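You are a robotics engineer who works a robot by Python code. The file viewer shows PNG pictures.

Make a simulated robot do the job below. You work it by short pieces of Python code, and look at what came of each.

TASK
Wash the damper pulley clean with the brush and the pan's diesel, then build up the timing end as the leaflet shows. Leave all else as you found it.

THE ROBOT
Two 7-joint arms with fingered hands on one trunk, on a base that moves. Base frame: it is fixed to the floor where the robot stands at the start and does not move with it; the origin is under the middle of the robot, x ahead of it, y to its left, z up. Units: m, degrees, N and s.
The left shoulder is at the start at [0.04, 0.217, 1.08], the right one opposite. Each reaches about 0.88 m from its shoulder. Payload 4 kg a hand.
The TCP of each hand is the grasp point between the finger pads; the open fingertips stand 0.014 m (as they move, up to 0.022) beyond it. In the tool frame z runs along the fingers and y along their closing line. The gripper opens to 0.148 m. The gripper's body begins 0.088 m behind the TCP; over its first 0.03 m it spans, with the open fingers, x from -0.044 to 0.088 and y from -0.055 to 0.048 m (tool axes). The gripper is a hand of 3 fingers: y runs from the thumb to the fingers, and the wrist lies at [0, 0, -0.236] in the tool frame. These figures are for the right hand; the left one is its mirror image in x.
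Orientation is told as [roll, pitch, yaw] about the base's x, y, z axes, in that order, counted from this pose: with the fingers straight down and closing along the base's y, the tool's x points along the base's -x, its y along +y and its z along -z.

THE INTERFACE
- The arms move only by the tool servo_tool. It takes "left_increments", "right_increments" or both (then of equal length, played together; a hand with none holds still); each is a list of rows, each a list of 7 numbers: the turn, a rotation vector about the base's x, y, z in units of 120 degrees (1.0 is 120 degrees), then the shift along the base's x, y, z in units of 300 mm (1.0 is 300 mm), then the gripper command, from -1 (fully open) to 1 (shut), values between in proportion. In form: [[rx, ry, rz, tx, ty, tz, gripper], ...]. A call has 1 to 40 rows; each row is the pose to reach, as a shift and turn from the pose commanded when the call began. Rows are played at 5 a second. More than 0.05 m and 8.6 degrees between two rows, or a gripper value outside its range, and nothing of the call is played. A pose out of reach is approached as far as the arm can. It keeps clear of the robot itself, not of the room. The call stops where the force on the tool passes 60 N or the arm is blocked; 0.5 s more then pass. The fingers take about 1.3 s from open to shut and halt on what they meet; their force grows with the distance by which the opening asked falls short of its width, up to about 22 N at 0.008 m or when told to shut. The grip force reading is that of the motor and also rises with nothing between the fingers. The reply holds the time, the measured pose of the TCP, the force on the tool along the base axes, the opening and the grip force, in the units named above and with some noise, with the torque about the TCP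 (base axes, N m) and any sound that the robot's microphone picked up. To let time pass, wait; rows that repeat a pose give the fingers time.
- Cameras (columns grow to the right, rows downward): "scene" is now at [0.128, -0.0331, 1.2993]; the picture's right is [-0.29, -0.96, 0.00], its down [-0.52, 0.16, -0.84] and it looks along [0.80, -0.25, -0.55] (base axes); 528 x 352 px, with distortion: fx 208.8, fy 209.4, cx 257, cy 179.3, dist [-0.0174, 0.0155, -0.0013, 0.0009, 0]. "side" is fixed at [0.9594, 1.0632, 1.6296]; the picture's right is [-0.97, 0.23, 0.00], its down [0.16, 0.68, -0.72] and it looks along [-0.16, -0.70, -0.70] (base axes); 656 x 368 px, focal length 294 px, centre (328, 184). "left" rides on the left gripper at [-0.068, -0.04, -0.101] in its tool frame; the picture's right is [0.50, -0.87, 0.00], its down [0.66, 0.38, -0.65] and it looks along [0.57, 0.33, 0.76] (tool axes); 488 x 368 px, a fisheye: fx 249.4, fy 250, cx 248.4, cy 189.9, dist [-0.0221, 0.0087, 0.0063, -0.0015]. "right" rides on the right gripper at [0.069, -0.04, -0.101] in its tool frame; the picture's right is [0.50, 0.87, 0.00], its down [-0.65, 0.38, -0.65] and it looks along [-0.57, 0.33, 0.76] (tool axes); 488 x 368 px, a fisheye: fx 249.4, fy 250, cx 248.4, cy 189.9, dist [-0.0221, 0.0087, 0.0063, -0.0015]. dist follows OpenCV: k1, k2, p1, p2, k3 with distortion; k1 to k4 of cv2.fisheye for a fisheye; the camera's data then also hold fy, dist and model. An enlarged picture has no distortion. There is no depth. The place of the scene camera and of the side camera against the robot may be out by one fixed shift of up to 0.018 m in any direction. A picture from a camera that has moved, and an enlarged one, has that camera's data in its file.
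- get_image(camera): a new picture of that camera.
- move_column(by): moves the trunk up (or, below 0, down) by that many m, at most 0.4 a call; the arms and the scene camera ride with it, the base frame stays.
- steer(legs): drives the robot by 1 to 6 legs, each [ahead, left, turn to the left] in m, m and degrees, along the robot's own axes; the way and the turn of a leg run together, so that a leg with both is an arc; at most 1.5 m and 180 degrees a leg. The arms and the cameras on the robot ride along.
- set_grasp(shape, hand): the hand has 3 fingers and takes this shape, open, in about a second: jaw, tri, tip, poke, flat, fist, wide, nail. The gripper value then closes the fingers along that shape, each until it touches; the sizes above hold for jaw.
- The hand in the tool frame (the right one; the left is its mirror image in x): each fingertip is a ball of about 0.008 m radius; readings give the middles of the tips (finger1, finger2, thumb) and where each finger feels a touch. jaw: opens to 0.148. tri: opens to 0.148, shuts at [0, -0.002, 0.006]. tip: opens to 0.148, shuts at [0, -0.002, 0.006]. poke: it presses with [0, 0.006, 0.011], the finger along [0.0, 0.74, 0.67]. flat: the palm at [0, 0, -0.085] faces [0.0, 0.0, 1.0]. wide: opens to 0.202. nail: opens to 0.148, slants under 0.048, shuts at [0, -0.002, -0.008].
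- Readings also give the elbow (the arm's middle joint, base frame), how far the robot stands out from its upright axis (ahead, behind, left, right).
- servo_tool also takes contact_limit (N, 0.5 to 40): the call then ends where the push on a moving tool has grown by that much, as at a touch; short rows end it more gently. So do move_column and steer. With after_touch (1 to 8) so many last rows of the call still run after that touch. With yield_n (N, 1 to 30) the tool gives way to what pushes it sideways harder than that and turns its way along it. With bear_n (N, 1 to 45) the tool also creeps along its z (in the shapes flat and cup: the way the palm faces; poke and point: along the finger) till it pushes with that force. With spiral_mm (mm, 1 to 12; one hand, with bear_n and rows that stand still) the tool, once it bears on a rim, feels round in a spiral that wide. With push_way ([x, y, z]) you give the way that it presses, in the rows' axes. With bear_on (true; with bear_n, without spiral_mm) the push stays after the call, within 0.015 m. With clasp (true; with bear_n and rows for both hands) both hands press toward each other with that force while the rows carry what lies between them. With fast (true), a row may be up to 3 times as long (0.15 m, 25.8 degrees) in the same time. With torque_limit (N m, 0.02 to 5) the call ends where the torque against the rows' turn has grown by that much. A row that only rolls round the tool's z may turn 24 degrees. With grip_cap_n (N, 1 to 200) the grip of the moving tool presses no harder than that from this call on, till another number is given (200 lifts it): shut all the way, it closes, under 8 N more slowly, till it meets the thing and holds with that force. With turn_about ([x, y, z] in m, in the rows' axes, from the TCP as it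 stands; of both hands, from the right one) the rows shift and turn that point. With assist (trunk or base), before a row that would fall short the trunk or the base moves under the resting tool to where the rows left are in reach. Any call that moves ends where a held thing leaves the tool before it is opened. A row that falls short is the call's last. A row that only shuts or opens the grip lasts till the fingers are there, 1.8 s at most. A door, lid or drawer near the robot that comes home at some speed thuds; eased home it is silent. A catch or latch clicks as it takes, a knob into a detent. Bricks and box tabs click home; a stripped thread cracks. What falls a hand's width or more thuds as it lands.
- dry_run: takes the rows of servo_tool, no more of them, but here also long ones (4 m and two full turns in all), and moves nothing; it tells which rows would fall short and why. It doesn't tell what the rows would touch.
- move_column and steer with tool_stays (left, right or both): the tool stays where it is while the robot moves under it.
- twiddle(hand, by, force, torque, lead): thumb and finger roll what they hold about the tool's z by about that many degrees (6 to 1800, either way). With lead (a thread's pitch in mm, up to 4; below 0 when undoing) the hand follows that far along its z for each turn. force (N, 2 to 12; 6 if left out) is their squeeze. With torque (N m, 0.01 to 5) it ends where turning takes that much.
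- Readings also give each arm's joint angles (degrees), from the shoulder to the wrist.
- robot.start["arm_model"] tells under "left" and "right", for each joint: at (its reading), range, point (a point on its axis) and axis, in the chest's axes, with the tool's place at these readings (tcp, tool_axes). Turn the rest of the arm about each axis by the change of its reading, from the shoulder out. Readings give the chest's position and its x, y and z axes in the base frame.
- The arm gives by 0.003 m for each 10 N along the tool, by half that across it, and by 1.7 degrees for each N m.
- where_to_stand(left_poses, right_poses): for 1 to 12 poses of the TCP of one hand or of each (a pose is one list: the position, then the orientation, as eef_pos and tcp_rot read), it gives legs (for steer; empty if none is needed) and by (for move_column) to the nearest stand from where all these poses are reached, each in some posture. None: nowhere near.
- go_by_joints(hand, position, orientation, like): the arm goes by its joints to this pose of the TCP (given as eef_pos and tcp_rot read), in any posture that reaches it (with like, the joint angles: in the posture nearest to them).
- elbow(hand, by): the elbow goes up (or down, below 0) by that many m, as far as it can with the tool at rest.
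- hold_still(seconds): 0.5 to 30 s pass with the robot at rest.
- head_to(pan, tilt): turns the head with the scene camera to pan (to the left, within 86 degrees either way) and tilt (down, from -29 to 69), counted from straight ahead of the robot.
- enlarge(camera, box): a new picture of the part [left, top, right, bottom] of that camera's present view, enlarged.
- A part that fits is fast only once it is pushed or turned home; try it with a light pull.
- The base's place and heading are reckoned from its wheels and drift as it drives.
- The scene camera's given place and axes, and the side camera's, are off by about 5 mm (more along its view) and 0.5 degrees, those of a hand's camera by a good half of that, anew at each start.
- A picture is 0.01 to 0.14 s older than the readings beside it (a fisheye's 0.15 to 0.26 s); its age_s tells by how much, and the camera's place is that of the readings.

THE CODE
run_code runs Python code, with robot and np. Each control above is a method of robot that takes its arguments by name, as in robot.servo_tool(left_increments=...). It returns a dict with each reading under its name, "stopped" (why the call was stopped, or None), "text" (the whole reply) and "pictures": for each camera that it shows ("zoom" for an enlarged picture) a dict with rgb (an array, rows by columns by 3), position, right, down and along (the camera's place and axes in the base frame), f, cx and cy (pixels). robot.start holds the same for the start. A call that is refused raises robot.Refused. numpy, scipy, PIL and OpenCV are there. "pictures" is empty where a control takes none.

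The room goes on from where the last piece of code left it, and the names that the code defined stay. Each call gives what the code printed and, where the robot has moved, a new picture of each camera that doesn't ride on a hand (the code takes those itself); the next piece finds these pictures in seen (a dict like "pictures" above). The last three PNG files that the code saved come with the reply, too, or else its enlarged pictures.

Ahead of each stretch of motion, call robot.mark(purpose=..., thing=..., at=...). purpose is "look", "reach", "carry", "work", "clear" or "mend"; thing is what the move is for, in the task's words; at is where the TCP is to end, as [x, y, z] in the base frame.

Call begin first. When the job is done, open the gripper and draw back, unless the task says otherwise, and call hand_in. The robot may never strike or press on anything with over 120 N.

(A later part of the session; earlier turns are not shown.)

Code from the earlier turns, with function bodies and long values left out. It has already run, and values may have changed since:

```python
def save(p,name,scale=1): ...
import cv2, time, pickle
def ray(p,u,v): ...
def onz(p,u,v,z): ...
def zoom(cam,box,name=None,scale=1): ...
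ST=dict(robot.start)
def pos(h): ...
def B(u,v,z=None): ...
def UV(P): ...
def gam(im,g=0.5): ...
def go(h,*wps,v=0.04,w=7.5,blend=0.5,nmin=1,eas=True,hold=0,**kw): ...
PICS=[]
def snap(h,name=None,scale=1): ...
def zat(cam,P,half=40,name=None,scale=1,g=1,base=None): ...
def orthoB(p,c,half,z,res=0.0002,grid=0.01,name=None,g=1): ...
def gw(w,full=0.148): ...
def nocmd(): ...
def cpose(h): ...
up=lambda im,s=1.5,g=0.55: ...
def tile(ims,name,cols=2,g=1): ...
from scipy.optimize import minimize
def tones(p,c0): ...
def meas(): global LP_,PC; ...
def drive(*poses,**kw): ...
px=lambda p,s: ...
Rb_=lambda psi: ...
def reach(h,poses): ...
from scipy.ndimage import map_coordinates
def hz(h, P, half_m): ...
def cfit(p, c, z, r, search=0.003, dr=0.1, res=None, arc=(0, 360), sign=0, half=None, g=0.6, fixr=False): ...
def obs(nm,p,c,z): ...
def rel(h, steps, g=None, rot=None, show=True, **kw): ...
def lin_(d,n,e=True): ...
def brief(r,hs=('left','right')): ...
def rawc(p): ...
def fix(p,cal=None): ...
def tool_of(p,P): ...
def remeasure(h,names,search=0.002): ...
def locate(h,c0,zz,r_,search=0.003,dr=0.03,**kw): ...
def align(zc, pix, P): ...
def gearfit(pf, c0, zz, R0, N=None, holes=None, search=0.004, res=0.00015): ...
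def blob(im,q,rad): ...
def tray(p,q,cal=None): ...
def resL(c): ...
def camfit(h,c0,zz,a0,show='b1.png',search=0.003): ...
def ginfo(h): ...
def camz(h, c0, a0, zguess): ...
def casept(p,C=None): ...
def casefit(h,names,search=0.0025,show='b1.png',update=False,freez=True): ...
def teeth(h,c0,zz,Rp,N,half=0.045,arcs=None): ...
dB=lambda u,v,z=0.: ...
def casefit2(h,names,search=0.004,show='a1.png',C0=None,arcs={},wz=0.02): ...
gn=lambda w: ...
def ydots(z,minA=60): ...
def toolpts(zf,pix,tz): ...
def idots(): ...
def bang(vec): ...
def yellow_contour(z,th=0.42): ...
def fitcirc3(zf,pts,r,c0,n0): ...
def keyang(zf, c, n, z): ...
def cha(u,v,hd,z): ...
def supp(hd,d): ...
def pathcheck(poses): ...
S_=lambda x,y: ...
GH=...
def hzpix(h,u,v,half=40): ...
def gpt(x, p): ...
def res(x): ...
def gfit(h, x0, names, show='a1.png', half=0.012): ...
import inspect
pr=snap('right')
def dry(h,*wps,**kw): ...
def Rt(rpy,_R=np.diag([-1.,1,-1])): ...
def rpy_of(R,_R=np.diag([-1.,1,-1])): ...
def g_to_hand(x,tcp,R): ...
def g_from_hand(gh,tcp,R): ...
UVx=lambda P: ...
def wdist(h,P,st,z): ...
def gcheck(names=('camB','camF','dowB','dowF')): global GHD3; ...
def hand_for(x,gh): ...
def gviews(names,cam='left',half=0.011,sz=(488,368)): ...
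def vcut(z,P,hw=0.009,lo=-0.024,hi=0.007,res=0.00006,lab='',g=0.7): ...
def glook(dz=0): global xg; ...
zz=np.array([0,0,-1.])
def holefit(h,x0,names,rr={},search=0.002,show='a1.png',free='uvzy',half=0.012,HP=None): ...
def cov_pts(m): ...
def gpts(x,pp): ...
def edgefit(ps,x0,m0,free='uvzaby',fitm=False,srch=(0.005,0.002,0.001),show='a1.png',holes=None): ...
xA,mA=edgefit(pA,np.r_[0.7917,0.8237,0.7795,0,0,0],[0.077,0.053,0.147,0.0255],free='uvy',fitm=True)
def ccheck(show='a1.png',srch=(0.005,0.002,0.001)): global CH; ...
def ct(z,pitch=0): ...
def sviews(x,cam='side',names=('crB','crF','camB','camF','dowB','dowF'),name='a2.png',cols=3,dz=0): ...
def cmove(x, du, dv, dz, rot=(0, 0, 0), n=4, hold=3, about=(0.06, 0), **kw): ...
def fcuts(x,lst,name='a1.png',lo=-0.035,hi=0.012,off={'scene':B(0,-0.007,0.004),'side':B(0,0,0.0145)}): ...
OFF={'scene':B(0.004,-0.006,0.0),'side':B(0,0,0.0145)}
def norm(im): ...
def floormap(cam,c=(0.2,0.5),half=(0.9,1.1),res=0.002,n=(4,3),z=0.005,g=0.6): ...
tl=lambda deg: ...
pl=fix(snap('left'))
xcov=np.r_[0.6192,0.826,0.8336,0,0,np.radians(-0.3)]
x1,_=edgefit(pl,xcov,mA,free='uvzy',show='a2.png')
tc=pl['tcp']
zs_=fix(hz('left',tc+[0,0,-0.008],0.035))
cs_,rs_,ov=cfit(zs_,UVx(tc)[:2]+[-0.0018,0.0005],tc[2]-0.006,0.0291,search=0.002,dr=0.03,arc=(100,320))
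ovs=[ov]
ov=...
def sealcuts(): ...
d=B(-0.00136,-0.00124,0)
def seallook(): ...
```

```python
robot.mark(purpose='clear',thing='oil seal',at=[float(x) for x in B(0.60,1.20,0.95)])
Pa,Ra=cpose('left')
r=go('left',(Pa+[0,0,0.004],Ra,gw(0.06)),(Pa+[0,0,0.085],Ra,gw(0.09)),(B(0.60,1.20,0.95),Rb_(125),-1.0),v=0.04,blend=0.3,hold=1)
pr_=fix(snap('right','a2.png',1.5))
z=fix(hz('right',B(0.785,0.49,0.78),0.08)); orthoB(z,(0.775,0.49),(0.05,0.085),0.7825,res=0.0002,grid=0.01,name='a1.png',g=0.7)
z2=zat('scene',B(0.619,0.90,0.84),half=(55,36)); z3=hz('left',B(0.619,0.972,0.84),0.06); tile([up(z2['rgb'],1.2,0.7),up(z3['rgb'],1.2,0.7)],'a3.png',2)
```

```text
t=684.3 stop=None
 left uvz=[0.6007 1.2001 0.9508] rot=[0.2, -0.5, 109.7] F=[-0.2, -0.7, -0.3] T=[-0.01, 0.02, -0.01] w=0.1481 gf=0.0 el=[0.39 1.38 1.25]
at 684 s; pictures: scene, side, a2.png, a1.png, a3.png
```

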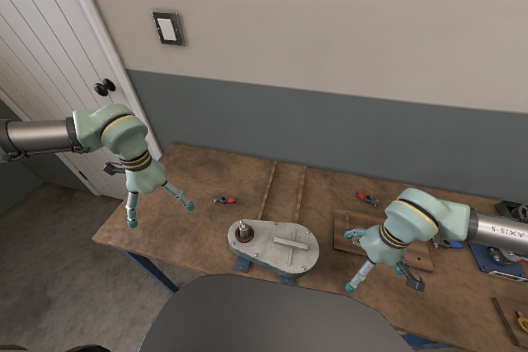

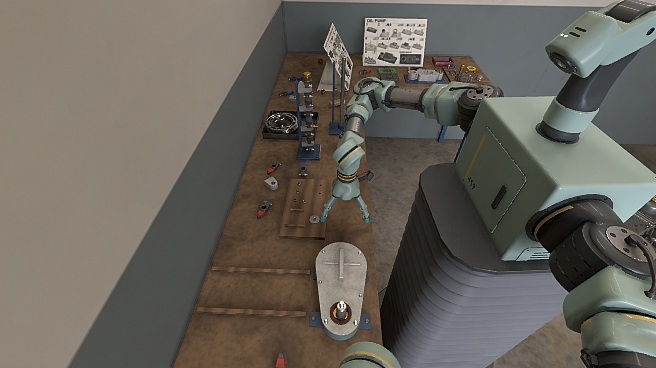

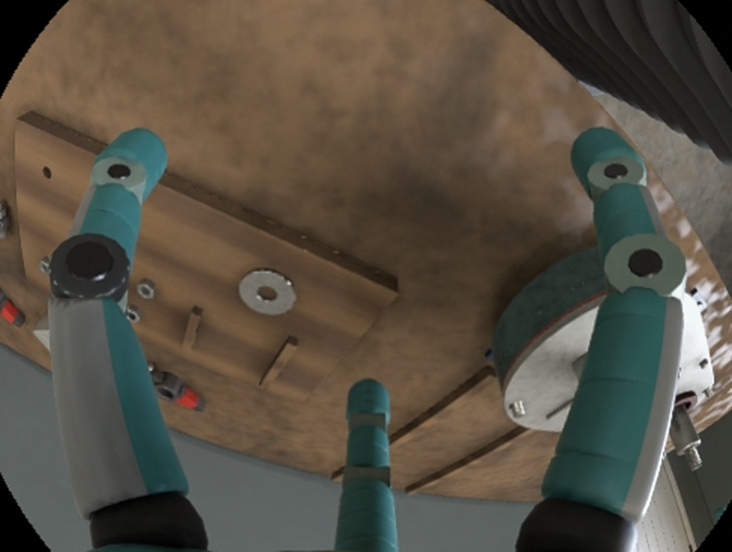

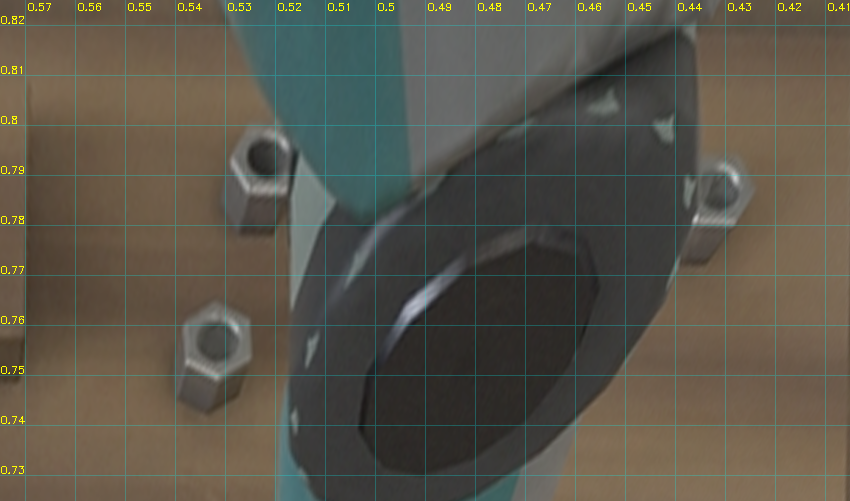

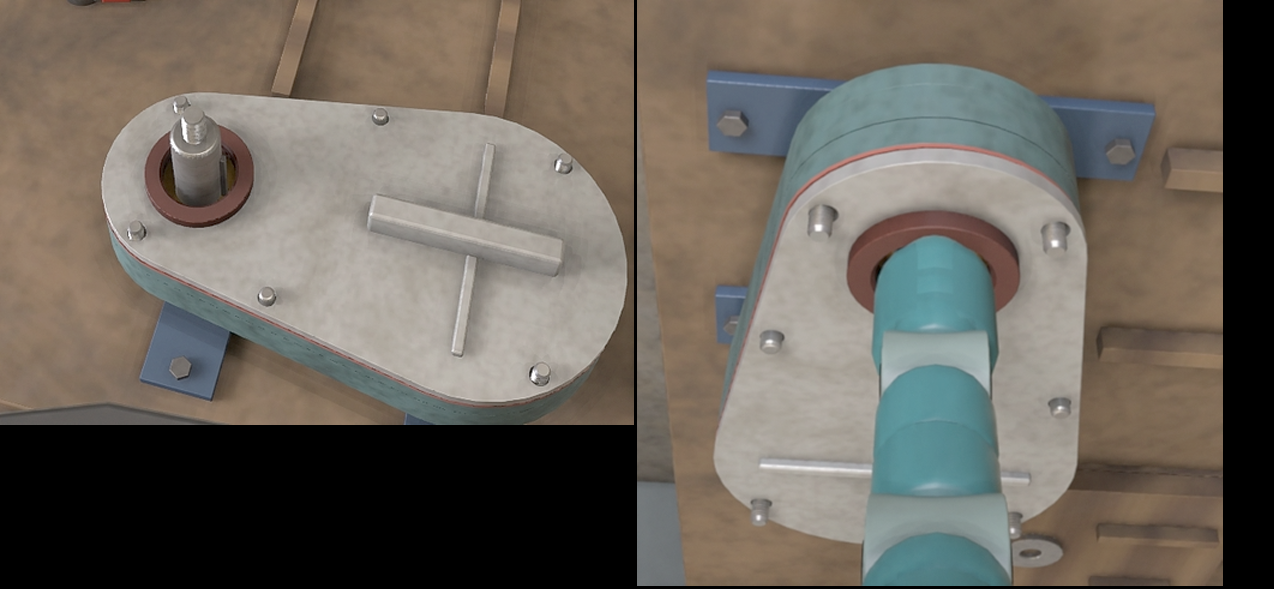

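```python
def hexfit(p,c,z,af=0.013,search=0.003,g=0.7):
    half=af*0.85+search; res=half/200; im=orthoB(p,c,half,z,res=res,grid=None,g=g); G=cv2.GaussianBlur(im.astype(np.float32),(0,0),max(1.0,0.0001/res))
    tt=np.linspace(-0.22,0.22,9)*af; e=0.00025; A=np.radians(np.arange(0,360,12.))
    def pts(x):
        P=[];N=[]
        for k in range(6):
            a=x[2]+k*np.pi/3; n=np.array([np.cos(a),np.sin(a)]); t=np.array([-n[1],n[0]])
            P+=list(x[:2]+n*af/2+np.outer(tt,t)); N+=[n]*len(tt)
        return np.array(P),np.array(N)
    def sm(P): return np.stack([map_coordinates(G[...,k],[(c[0]+half-P[:,0])/res,(c[1]+half-P[:,1])/res],order=1) for k in range(3)],1)
    def sc(x):
        P,N=pts(np.array(x)); return -np.sqrt(np.linalg.norm(sm(P+e*N)-sm(P-e*N),axis=1)+1).mean()
    st=0.0004; cand=sorted((sc((c[0]+a,c[1]+b,t)),c[0]+a,c[1]+b,t) for a in np.arange(-search,search+1e-9,st) for b in np.arange(-search,search+1e-9,st) for t in np.radians(np.arange(0,60,10)))[:4]
    best=min((minimize(sc,cd[1:],method='Nelder-Mead',options=dict(initial_simplex=np.vstack([cd[1:],np.array(cd[1:])+np.diag([3e-4,3e-4,0.08])]),xatol=1e-5,fatol=1e-3)) for cd in cand),key=lambda s:s.fun)
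    x=best.x; ov=im.copy()
    for P in pts(x)[0]: cv2.circle(ov,(int(round((c[1]+half-P[1])/res)),int(round((c[0]+half-P[0])/res))),1,(255,0,0),-1)
    cv2.putText(ov,'%.4f %.4f a%.0f'%(x[0],x[1],np.degrees(x[2])%60),(3,14),0,0.5,(255,255,0),1); return x[:2],np.degrees(x[2])%60,ov
robot.mark(purpose='reach',thing='small nut',at=[float(x) for x in B(0.757,0.532,0.777)])
r=go('right',(B(0.72,0.555,0.845),Rb_(0),gn(0.04)),(B(0.757,0.532,0.815),Rb_(0),gn(0.026)),v=0.035,hold=4)
NUTS=[np.array(x) for x in((0.757,0.532),(0.7935,0.5215),(0.788,0.478),(0.787,0.431))]; ovs=[]
for n_ in NUTS:
    zf=fix(hz('right',B(*n_,0.7825),0.015)); c_,a_,ov=hexfit(zf,n_,0.7825); ovs.append(ov)
tile(ovs,'a1.png',4); print(UV(zf['tcp']),ST['right_fingertips']); snap('right','a2.png',1.5)
```

```text
t=686.8 stop=None
 right uvz=[0.7555 0.5325 0.8155] rot=[0.0, 0.0, -15.5] F=[0.11, -0.03, -0.15] T=[0.01, -0.01, 0.0] w=0.028 gf=0.0 el=[0.54 0.38 1.14]
[0.757  0.5326 0.8156] [[0.019, 0.0115, -0.0088], [-0.0199, 0.0112, -0.008], [-0.0012, -0.0235, -0.0078]]
at 687 s; pictures: scene, side, a1.png, a2.png
```

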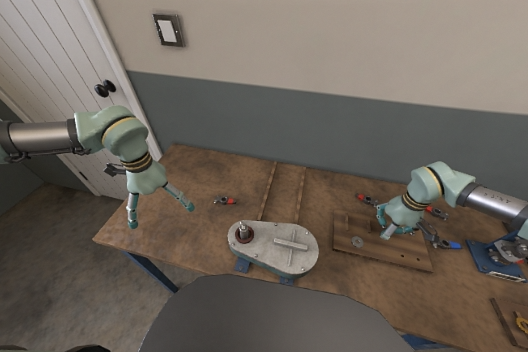

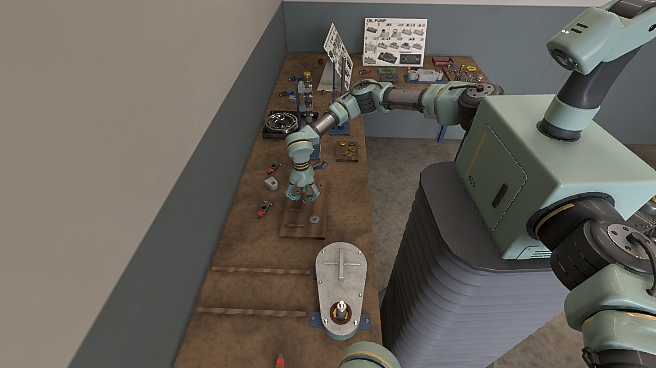

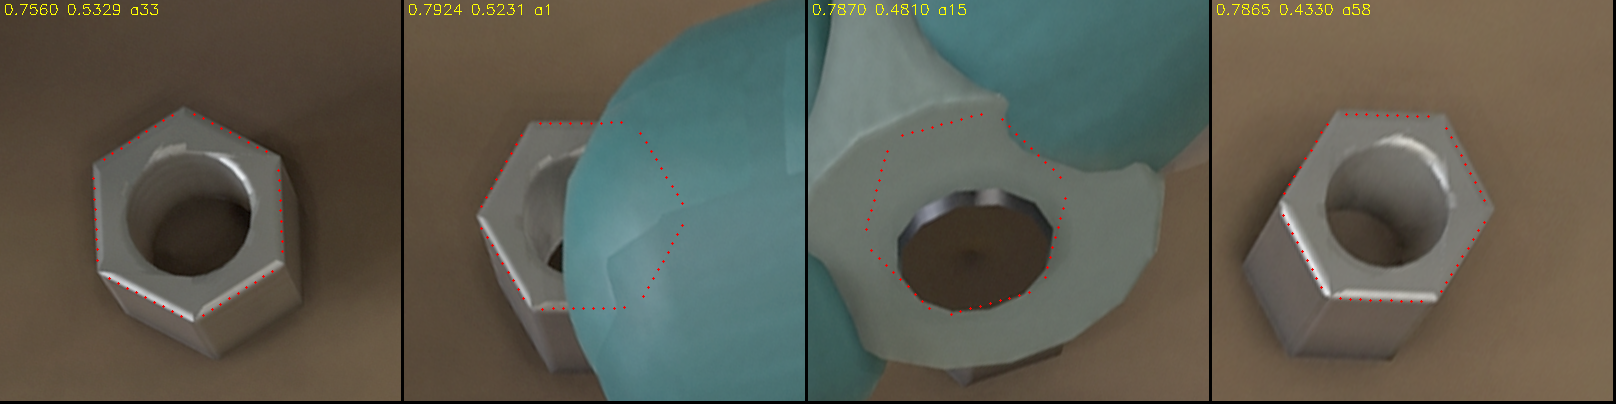

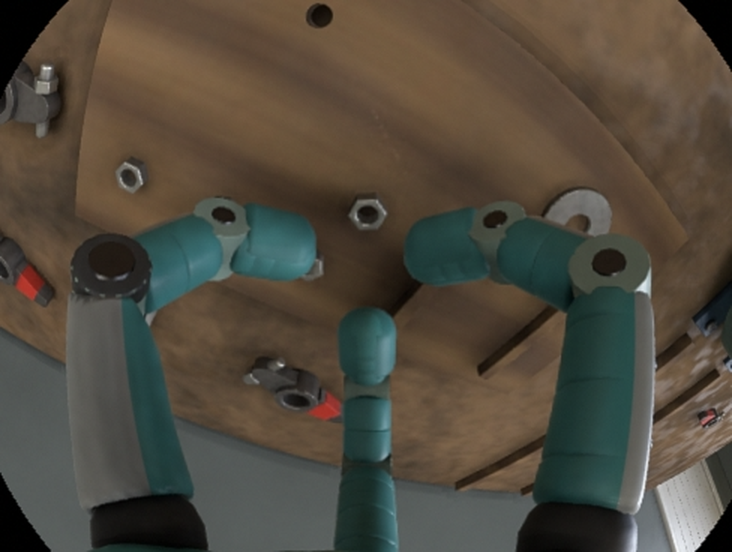

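```python
def picknut(c,psi,tcpcam,ztop=0.776,cap=5,w=0.024,h='right'):
    Pa,Ra=cpose(h); d=B(*c,0)-tcpcam*[1,1,0]; P=Pa+d; P[2]=ztop+0.005
    go(h,(P+[0,0,0.008],Rb_(psi),gn(w)),(P,Rb_(psi),gn(w)),v=0.02,show=False)
    r=rel(h,[zz*s for s in np.arange(1,6)*0.002],contact_limit=2.5)
    r=rel(h,[zz*0],g=1.0,grip_cap_n=cap,bear_n=3)
    r=rel(h,[-zz*s for s in(0.004,0.012,0.02,0.028)]+[-zz*0.028]*3)
    print(ST[h+'_fingertips'])
picknut((0.756,0.5329),3,zf['tcp'])
z=hz('right',pos('right')+[0,0,0.003],0.015); save(up(z['rgb'],1.5,0.6),'a1.png')
```

```text
t=689.2 stop=stopped in row 5 (right hand): the force on the tool changed by as much as 
 right uvz=[0.7553 0.5323 0.7758] rot=[0.0, 0.4, -12.5] F=[-0.7, 0.0, 1.1] T=[-0.04, 0.01, -0.04] w=0.0257 gf=0.1 el=[0.54 0.39 1.12]
   touch=[[0.0151, 0.01, -0.0011], None, [-0.0008, -0.021, 0.0005]]
t=690.6 stop=None
 right uvz=[0.7562 0.5322 0.7749] rot=[0.1, 0.4, -12.5] F=[0.8, -0.1, 0.7] T=[0.01, 0.04, 0.03] w=0.0117 gf=4.7 el=[0.54 0.39 1.12]
   touch=[[0.0057, 0.0025, -0.0081], [-0.0072, 0.0035, -0.0087], [0.0005, -0.0064, -0.0079]]
t=692.1 stop=None
 right uvz=[0.7568 0.5331 0.8018] rot=[0.0, 0.4, -12.5] F=[-0.53, 0.13, 0.24] T=[-0.01, 0.01, -0.01] w=0.0114 gf=5.2 el=[0.54 0.38 1.14]
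   touch=[[0.0046, 0.0032, -0.007], [-0.006, 0.0033, -0.0076], [0.0002, -0.0077, -0.0068]]
[[0.0098, 0.0067, -0.0087], [-0.0109, 0.006, -0.0089], [0.0, -0.0133, -0.009]]
at 692 s; pictures: scene, side, a1.png
```

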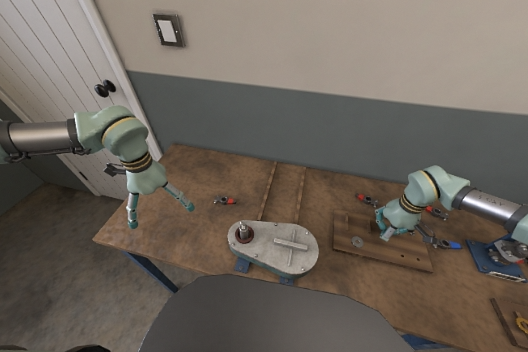

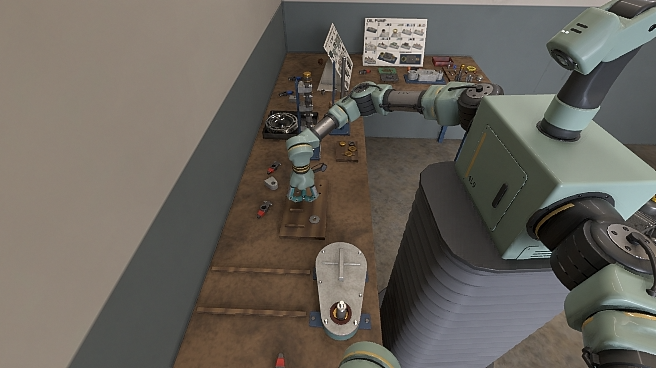

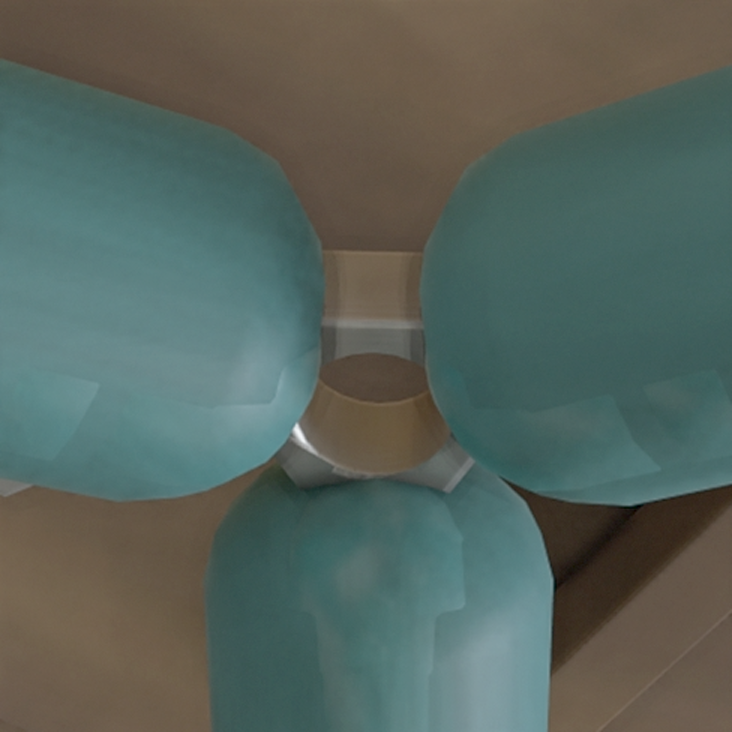

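```python
STUD={k:UVx(gpt(np.r_[0.6175,0.8255,0.8336,0,0,np.radians(-0.9)],GH[k]))[:2] for k in('camF','camB','crF','crB')}; print(STUD)
robot.mark(purpose='carry',thing='small nut',at=[float(x) for x in B(*STUD['camF'],0.842)])
r=go('right',(B(0.72,0.58,0.86),Rb_(10),1.0),(B(0.60,0.74,0.89),Rb_(38),1.0),(B(*STUD['camF'],0.872),Rb_(45),1.0),v=0.035,hold=4)
def studmeas(k,zt=0.8422):
    zf=fix(hz('right',B(*STUD[k],zt),0.012)); c_,r_,ov=cfit(zf,STUD[k],zt,0.0029,search=0.004,fixr=True,g=0.8)
    tc=zf['tcp']; zn=fix(hz('right',tc+[0,0,0.005],0.012)); cn,rn,ov2=cfit(zn,UVx(tc)[:2],tc[2]+0.0075,0.0044,search=0.002,fixr=True)
    tile([ov,ov2],'a1.png',2); print('stud',c_,'nut-tcp',cn-UVx(tc)[:2],'tool',zf['Rt'].T@(B(*cn,tc[2]+0.0075)-tc),'tcp',UV(tc),'cmd',UV(cpose('right')[0])); return c_,cn,tc
sm_=studmeas('camF')
```

```text
{'camF': array([0.5603, 0.7864]), 'camB': array([0.6735, 0.7846]), 'crF': array([0.5821, 0.9943]), 'crB': array([0.6581, 0.9931])}
t=695.2 stop=stopped in row 14 (right hand): the held thing left the tool; the commanded
 right uvz=[0.5623 0.7812 0.8746] rot=[-0.1, -0.2, 28.9] F=[-0.36, -0.29, 0.55] T=[-0.01, 0.0, 0.0] w=0.0 gf=4.2 el=[0.61 0.51 1.15]
stud [0.5633 0.7845] nut-tcp [-0.0026  0.0044] tool [-0.0013  0.005  -0.0075] tcp [0.5631 0.7829 0.8748] cmd [0.5623 0.7812 0.8746]
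at 695 s; pictures: scene, side, a1.png
```

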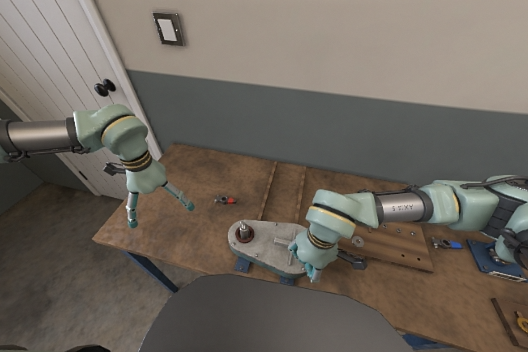

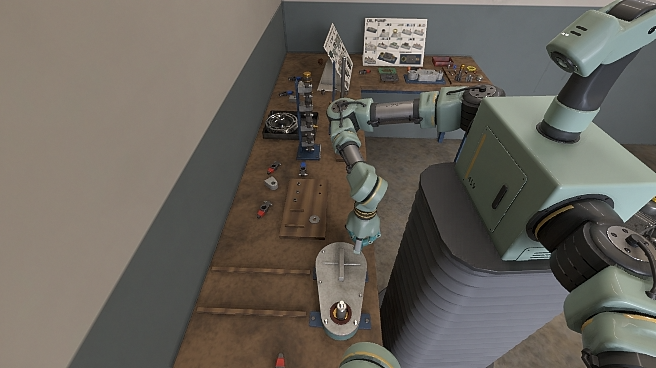

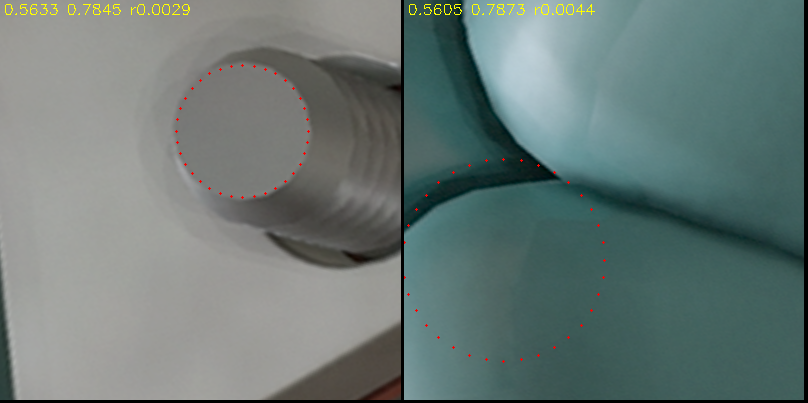

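```python
print(r['text'].split('\n')[-4:])
pr_=snap('right'); z1=zat('scene',B(0.58,0.70,0.78),half=(70,47)); z2=zat('side',B(0.58,0.70,0.79),half=(60,45)); z3=zoom('right',[140,0,350,158])
tile([up(pr_['rgb'],1.5,0.7),up(z1['rgb'],1.4,0.7),up(z2['rgb'],1.4,0.7),up(z3['rgb'],1.3,0.7)],'a1.png',2)
```

```text
['chest axes: [[0.9794, -0.2018, -0.004], [0.2018, 0.9794, -0.001], [0.0041, 0.0002, 1.0]]', 'head pan, tilt: [10.0, 48.0]', 'stops so far: 3, the hardest at 73 N', 'stopped in row 14 (right hand): the held thing left the tool; the commanded pose is now the measured one']
at 695 s; pictures: a1.png
```

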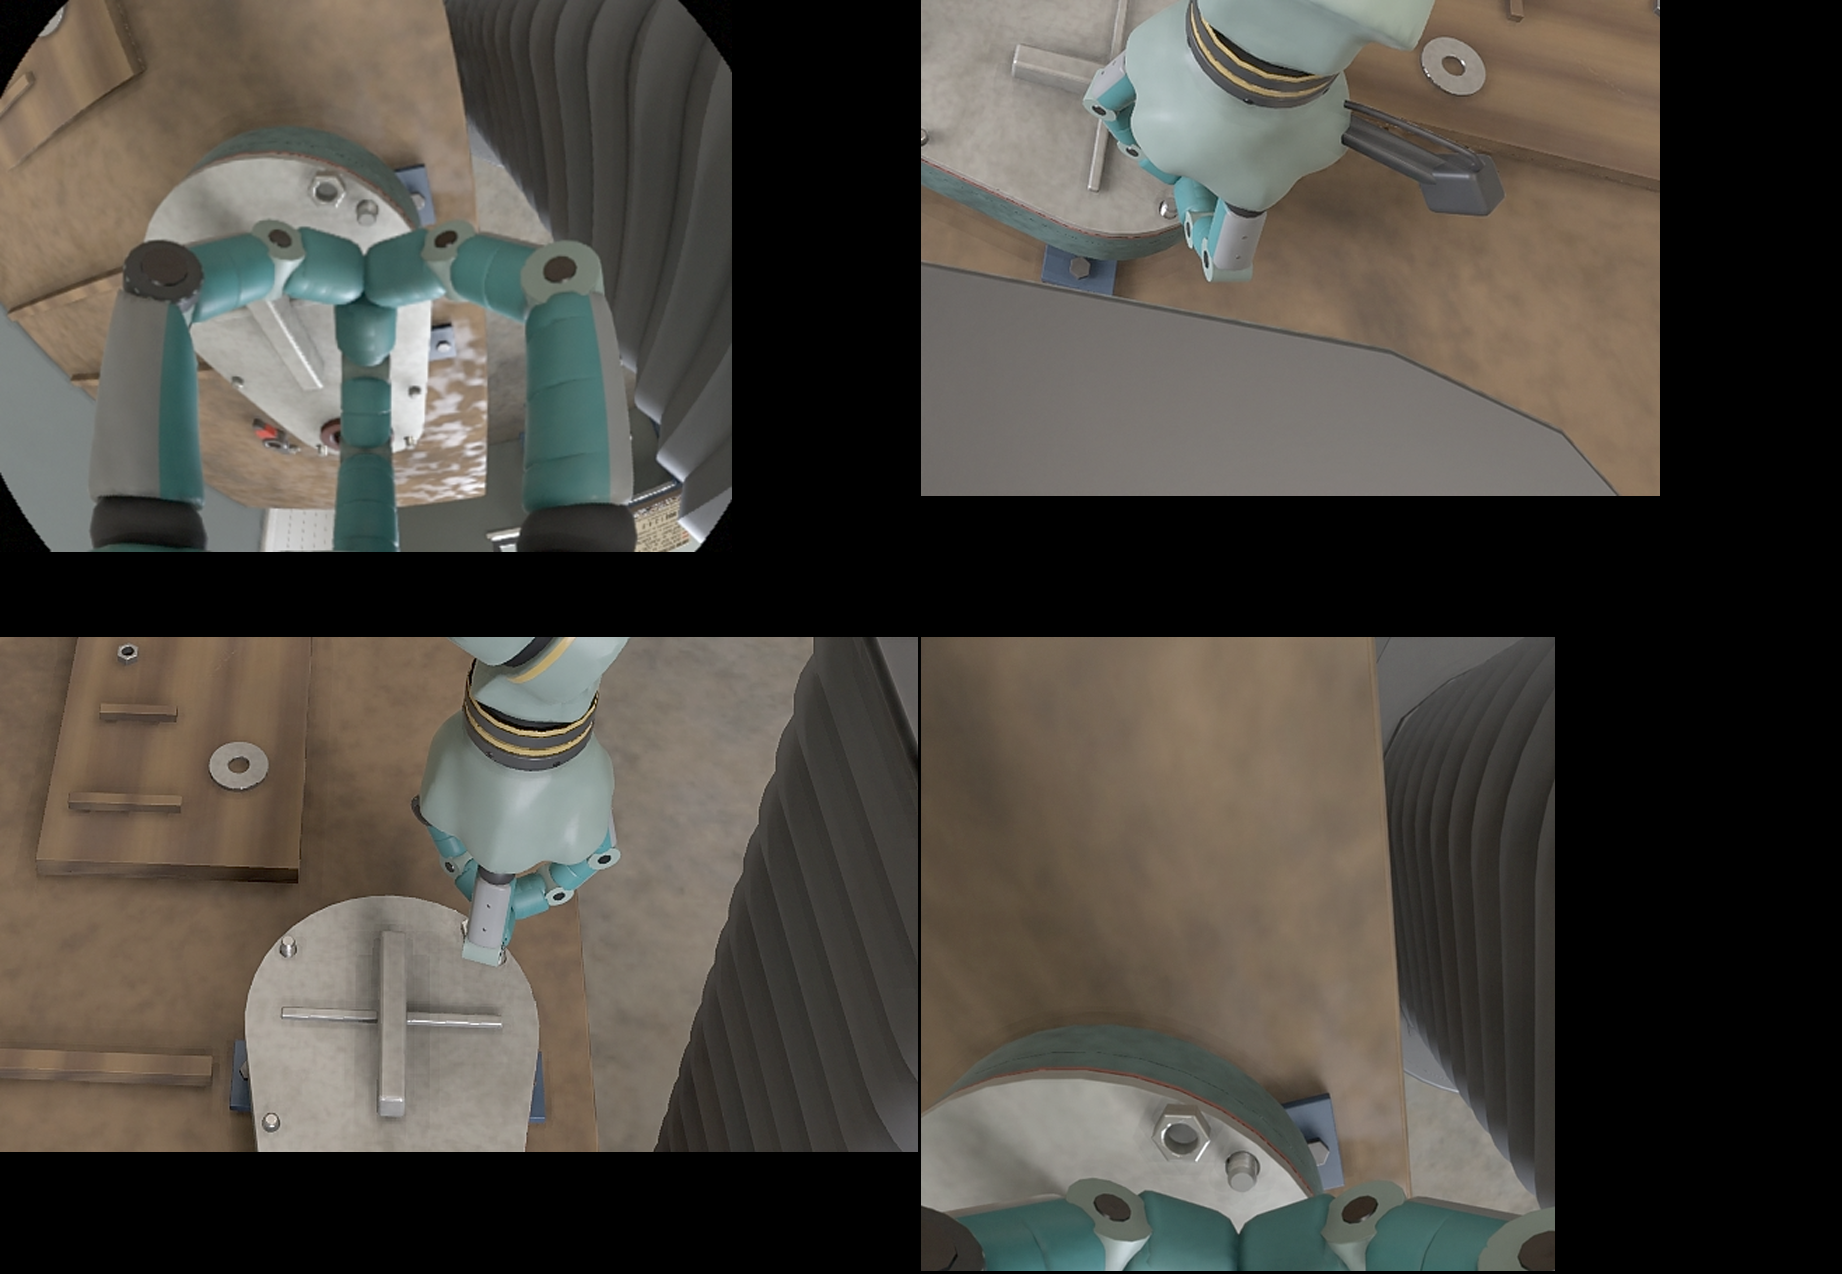

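```python
zq=fix(z); o=zq['position']; Rq=zq['Rt']; tq=zq['tcp']; ct_=Rq.T@(o-tq); az=-ct_[:2]/np.linalg.norm(ct_[:2])
for nm,(px,py),off in(('front top',(373,322),-0.0065),('front bottom',(373,251),-0.0065),('hole near',(373,353),-0.0044),('hole far',(373,474),0.0044)):
    dr=Rq.T@ray(zq,px/1.5,py/1.5)[1]; t=(off-ct_[:2]@az)/(dr[:2]@az); print(nm,(ct_+t*dr).round(4))
pr_=fix(snap('right')); n0=UVx(onz(pr_,327/1.5,188/1.5,0.840))[:2]; print(n0)
zf=fix(hz('right',B(*n0,0.84),0.015)); cA,aA,ov=hexfit(zf,n0,0.8403); 
orthoB(fix(hz('right',B(*n0,0.84),0.04)),n0,0.035,0.8336,res=0.00012,grid=0.01,name='a2.png',g=0.8); save(ov,'a1.png'); print(cA,aA)
```

```text
front top [ 0.0058 -0.0029 -0.0082]
front bottom [ 0.0058 -0.003  -0.0019]
hole near [ 0.004  -0.0019 -0.0082]
hole far [-0.0037  0.0025 -0.0082]
[0.5744 0.7675]
[0.5753 0.7691] 12.49794685496277
at 695 s; pictures: a2.png, a1.png
```

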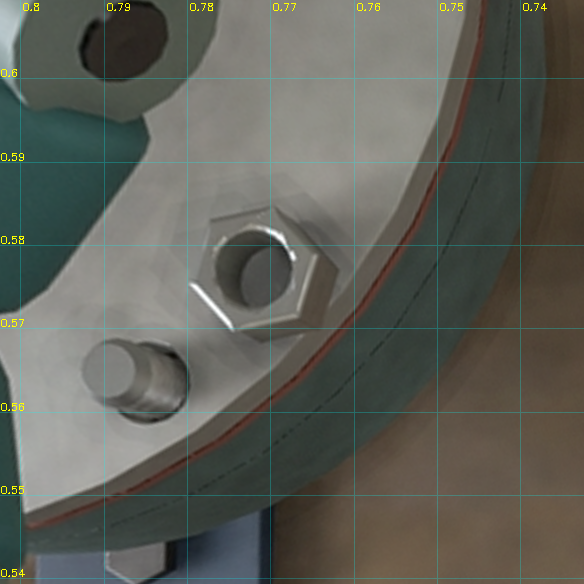

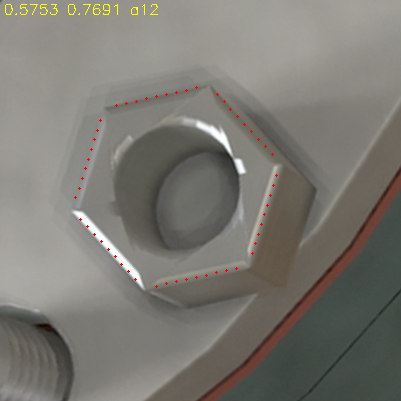

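```python
old=[p for p in PICS if p.get('hand')=='right']; print([(UV(p['tcp'])) for p in old[-12:]])
crop=lambda p:cv2.resize(gam(p['rgb'][130:240,180:310],0.6),None,fx=6,fy=6,interpolation=cv2.INTER_CUBIC)
sel=[p for p in old if abs(p['tcp'][2]-0.98)<0.01]
tile([crop(p) for p in ([pr]+sel[-4:-3])],'a1.png',2)
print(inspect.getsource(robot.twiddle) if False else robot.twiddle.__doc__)
```

```text
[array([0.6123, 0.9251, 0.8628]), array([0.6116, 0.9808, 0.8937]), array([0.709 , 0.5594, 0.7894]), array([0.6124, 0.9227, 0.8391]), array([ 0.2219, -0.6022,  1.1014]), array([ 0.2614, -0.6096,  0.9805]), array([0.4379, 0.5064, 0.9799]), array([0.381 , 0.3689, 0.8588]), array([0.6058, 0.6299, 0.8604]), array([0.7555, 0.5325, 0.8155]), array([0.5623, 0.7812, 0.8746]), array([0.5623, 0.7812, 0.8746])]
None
at 695 s; pictures: a1.png
```

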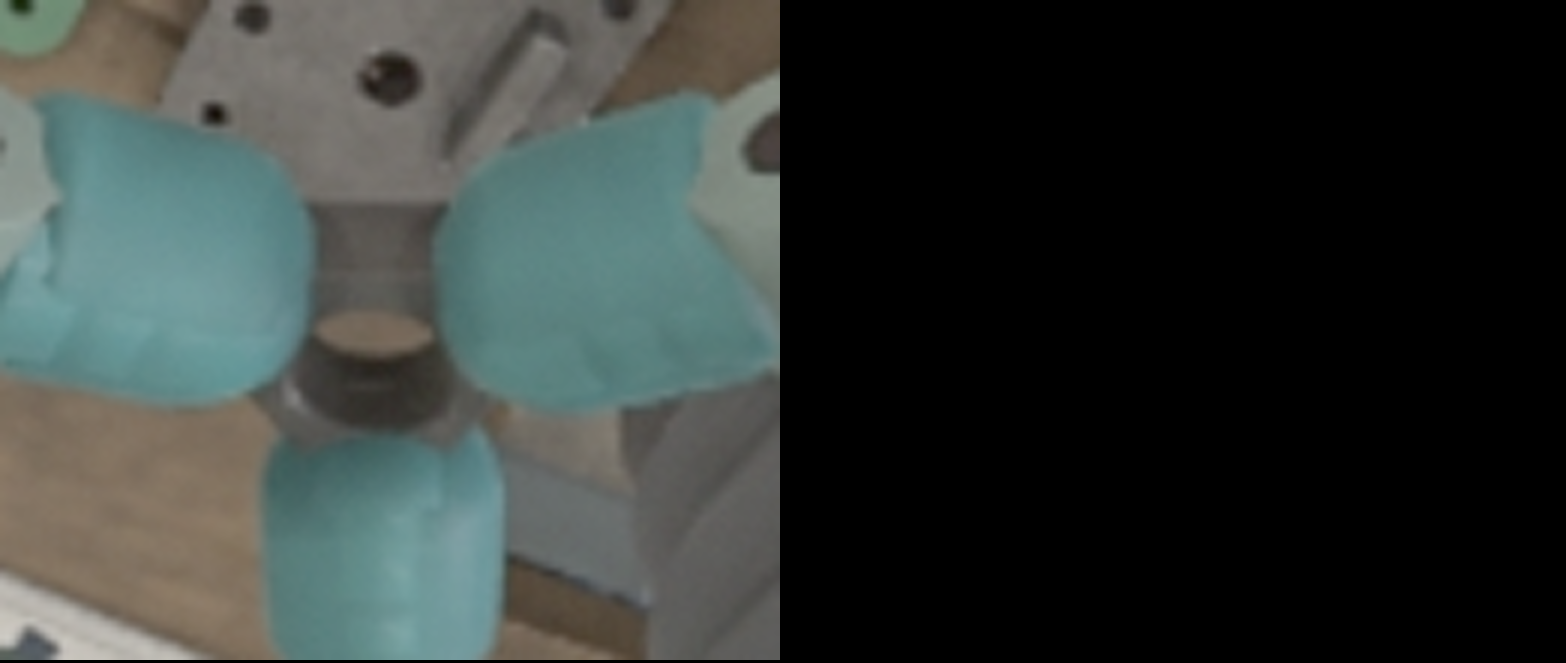

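```python
def depth(zq,px,py,off):
    o=zq['position']; Rq=zq['Rt']; ct_=Rq.T@(o-zq['tcp']); az=-ct_[:2]/np.linalg.norm(ct_[:2])
    dr=Rq.T@ray(zq,px,py)[1]; t=(off-ct_[:2]@az)/(dr[:2]@az); return (ct_+t*dr).round(4)
pq=fix(pr)
for nm,(px,py),off in(('front bottom',(372,203),-0.0095),('front top',(372,275),-0.0095),('hole near',(372,311),-0.0064),('hole far',(372,432),0.0064)):
    print(nm,depth(pq,180+px/6-0.42,130+py/6-0.42,off))
```

```text
front bottom [ 0.0079 -0.0053 -0.0001]
front top [ 0.008  -0.0052 -0.0091]
hole near [ 0.0053 -0.0036 -0.0093]
hole far [-0.0059  0.0026 -0.0087]
at 695 s; pictures: none, as the robot has not moved
```

```python
robot.mark(purpose='mend',thing='small nut',at=[float(x) for x in B(*cA,0.834)])
nocmd()
picknut(cA,42.5,zf['tcp'],ztop=0.8336,cap=8,w=0.022)
def nutdepth(name='a1.png'):
    z=fix(hz('right',pos('right')+[0,0,0.003],0.012)); tc=z['tcp']
    a=vcut(z,tc+0.0065*(z['position']-tc)*[1,1,0]/np.linalg.norm((z['position']-tc)[:2]),hw=0.008,lo=-0.006,hi=0.024,res=0.00005,lab='nut',g=0.6)
    for t in np.arange(-0.004,0.0121,0.002): y=int((0.024-t)/0.00005); cv2.line(a,(0,y),(25,y),(255,255,0),1); cv2.putText(a,'%.0f'%(t*1000),(28,y+4),0,0.45,(255,255,0),1)
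    tile([up(z['rgb'],1.2,0.6),a],name,2); return z
z=nutdepth()
```

```text
t=698.3 stop=stopped in row 5 (right hand): the force on the tool changed by as much as 
 right uvz=[0.577  0.7682 0.8325] rot=[-0.2, 0.0, 27.3] F=[-0.2, -1.7, 5.5] T=[-0.03, -0.06, 0.0] w=0.0225 gf=0.0 el=[0.6  0.49 1.12]
   touch=[None, [-0.0129, 0.0074, -0.0007], [-0.0004, -0.0147, -0.0014]]
t=699.2 stop=None
 right uvz=[0.5752 0.7676 0.8337] rot=[-0.1, 0.0, 27.4] F=[-0.8, -0.6, 6.3] T=[0.01, 0.0, 0.01] w=0.009 gf=0.0 el=[0.6  0.49 1.12]
t=700.7 stop=None
 right uvz=[0.5758 0.7671 0.861 ] rot=[-0.1, 0.0, 27.4] F=[-0.52, -0.04, 0.15] T=[-0.01, -0.02, -0.02] w=0.0023 gf=7.9 el=[0.61 0.49 1.14]
   touch=[[0.0121, 0.0065, 0.0003], [-0.0019, 0.0039, 0.0], [0.0021, -0.0026, -0.0001]]
[[0.016, 0.0091, -0.0066], [-0.0069, 0.0037, -0.0071], [0.0003, -0.008, -0.008]]
at 701 s; pictures: scene, side, a1.png
```

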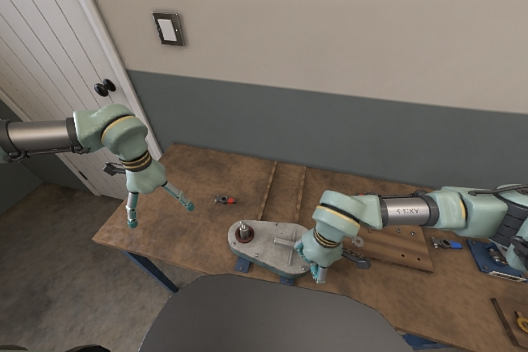

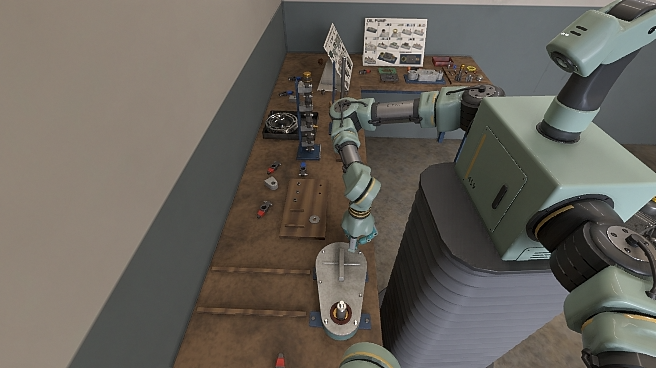

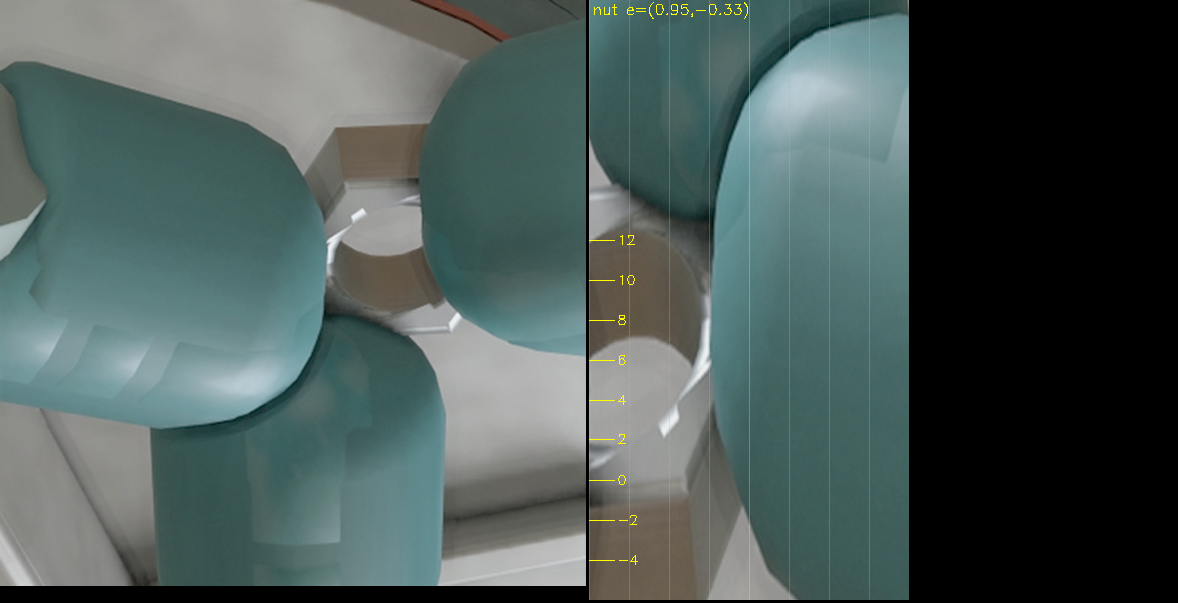

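```python
for nm,(px,py),off in(('front bottom',(380,126),-0.0089),('front top',(380,181),-0.0089),('hole near',(385,205),-0.0068),('hole far',(385,312),0.002)):
    print(nm,depth(z,px/1.2,py/1.2,off))
tc=z['tcp']; ovs=[]
for dz in(-0.0005,0.001,0.0025):
    c0=UVx(tc+z['Rt']@[0.005,0.0038,0])[:2]; zn=fix(hz('right',B(*c0,tc[2]),0.012)); cn,rn,ov=cfit(zn,c0,tc[2]+dz,0.0044,search=0.002,dr=0.05); ovs.append(ov); print(dz,cn,rn,z['Rt'].T@(B(*cn,tc[2]+dz)-tc))
STUD['camF']=np.array([0.5633,0.7845])
zf=fix(hz('right',B(*STUD['camF'],0.8422),0.012)); c_,r_,ov=cfit(zf,STUD['camF'],0.8422,0.0029,search=0.003,fixr=True,g=0.8); ovs.append(ov); tile(ovs,'a1.png',4); print(c_,UV(tc))
```

```text
front bottom [0.0104 0.0006 0.0038]
front top [ 0.0104  0.0005 -0.0025]
hole near [ 0.0087  0.0019 -0.0022]
hole far [ 0.0012  0.0064 -0.0027]
-0.0005 [0.5692 0.7652] 0.0031262379157040035 [0.0057 0.0031 0.0005]
0.001 [0.5693 0.7682] 0.004436622943508487 [ 0.0037  0.0052 -0.001 ]
0.0025 [0.569 0.767] 0.004355423770417727 [ 0.0047  0.0045 -0.0025]
[0.5663 0.7895] [0.5755 0.7668 0.8611]
at 701 s; pictures: a1.png
```

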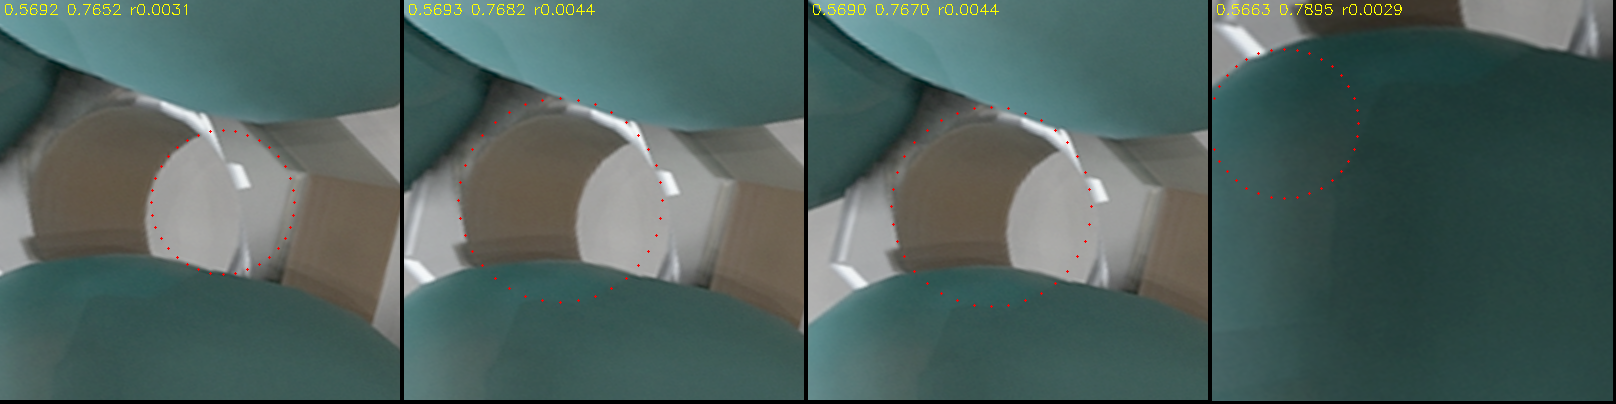

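```python
robot.mark(purpose='carry',thing='small nut',at=[float(x) for x in B(0.5698,0.7843,0.845)])
Pa,Ra=cpose('right'); d=B(0.5698-0.5756,0.7843-0.7669,0)
r=go('right',(Pa+d*0.8+zz*0.005,Ra,1.0),(Pa+d+zz*0.0125,Ra,1.0),v=0.006,hold=3)
def nutcuts(k,name='a1.png',cams=('right','left','scene','side')):
    P=B(*STUD[k],0.8422); ims=[]
    for cam in cams:
        if cam in('left','right'): z_=fix(hz(cam,P,0.015)); Pq=P
        else: Pq=P+OFF[cam]; z_=zat(cam,Pq,half=(14,11))
        ims.append(vcut(z_,Pq,hw=0.014,lo=-0.02,hi=0.024,res=0.00007,lab=cam,g=0.7))
    tile(ims,name,4)
OFF={'scene':B(0.004,-0.003,0.003),'side':B(0.0,-0.006,0.0145)}
nutcuts('camF')
```

```text
t=702.6 stop=None
 right uvz=[0.5712 0.7852 0.8473] rot=[-0.1, 0.0, 27.3] F=[0.2, 0.01, -0.16] T=[0.01, 0.02, 0.0] w=0.0018 gf=5.6 el=[0.61 0.51 1.12]
   touch=[[0.0106, 0.0069, -0.0003], [-0.0018, 0.0046, 0.0002], [0.0027, -0.003, 0.0004]]
at 703 s; pictures: scene, side, a1.png
```

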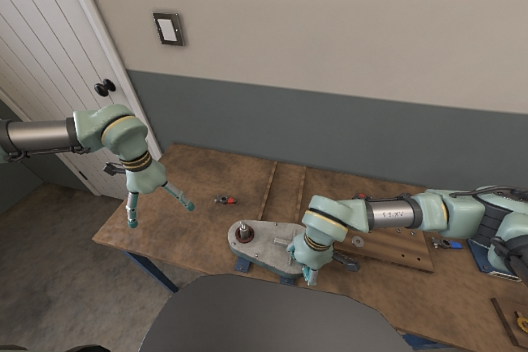

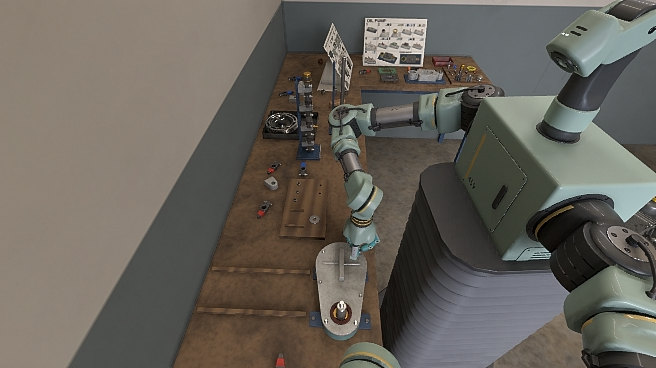

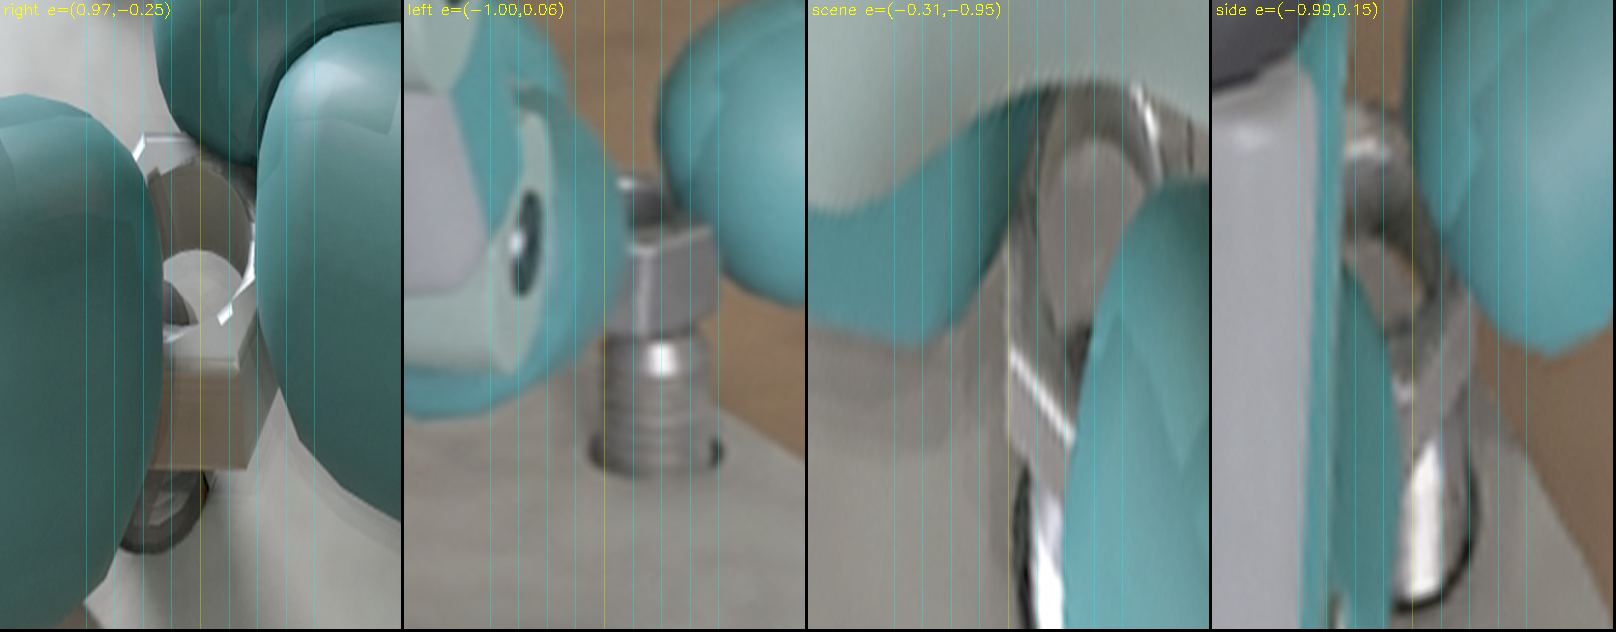

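```python
d=B(-0.0031,0.0018,0.0003)
r=rel('right',[d*0.5,d,d,d,d]); STUD['camF']=np.array([0.5603,0.7862])
OFF={'scene':B(0.002,-0.009,0.003),'side':B(0.002,-0.008,0.0145)}
nutcuts('camF')
```

```text
t=703.7 stop=None
 right uvz=[0.5668 0.7859 0.847 ] rot=[-0.1, 0.0, 27.3] F=[-0.17, -0.28, -0.01] T=[0.01, -0.04, 0.02] w=0.0017 gf=5.6 el=[0.61 0.51 1.12]
   touch=[[0.0111, 0.0053, -0.0003], [-0.0024, 0.0042, -0.0004], [0.0019, -0.0028, -0.0012]]
at 704 s; pictures: scene, side, a1.png
```

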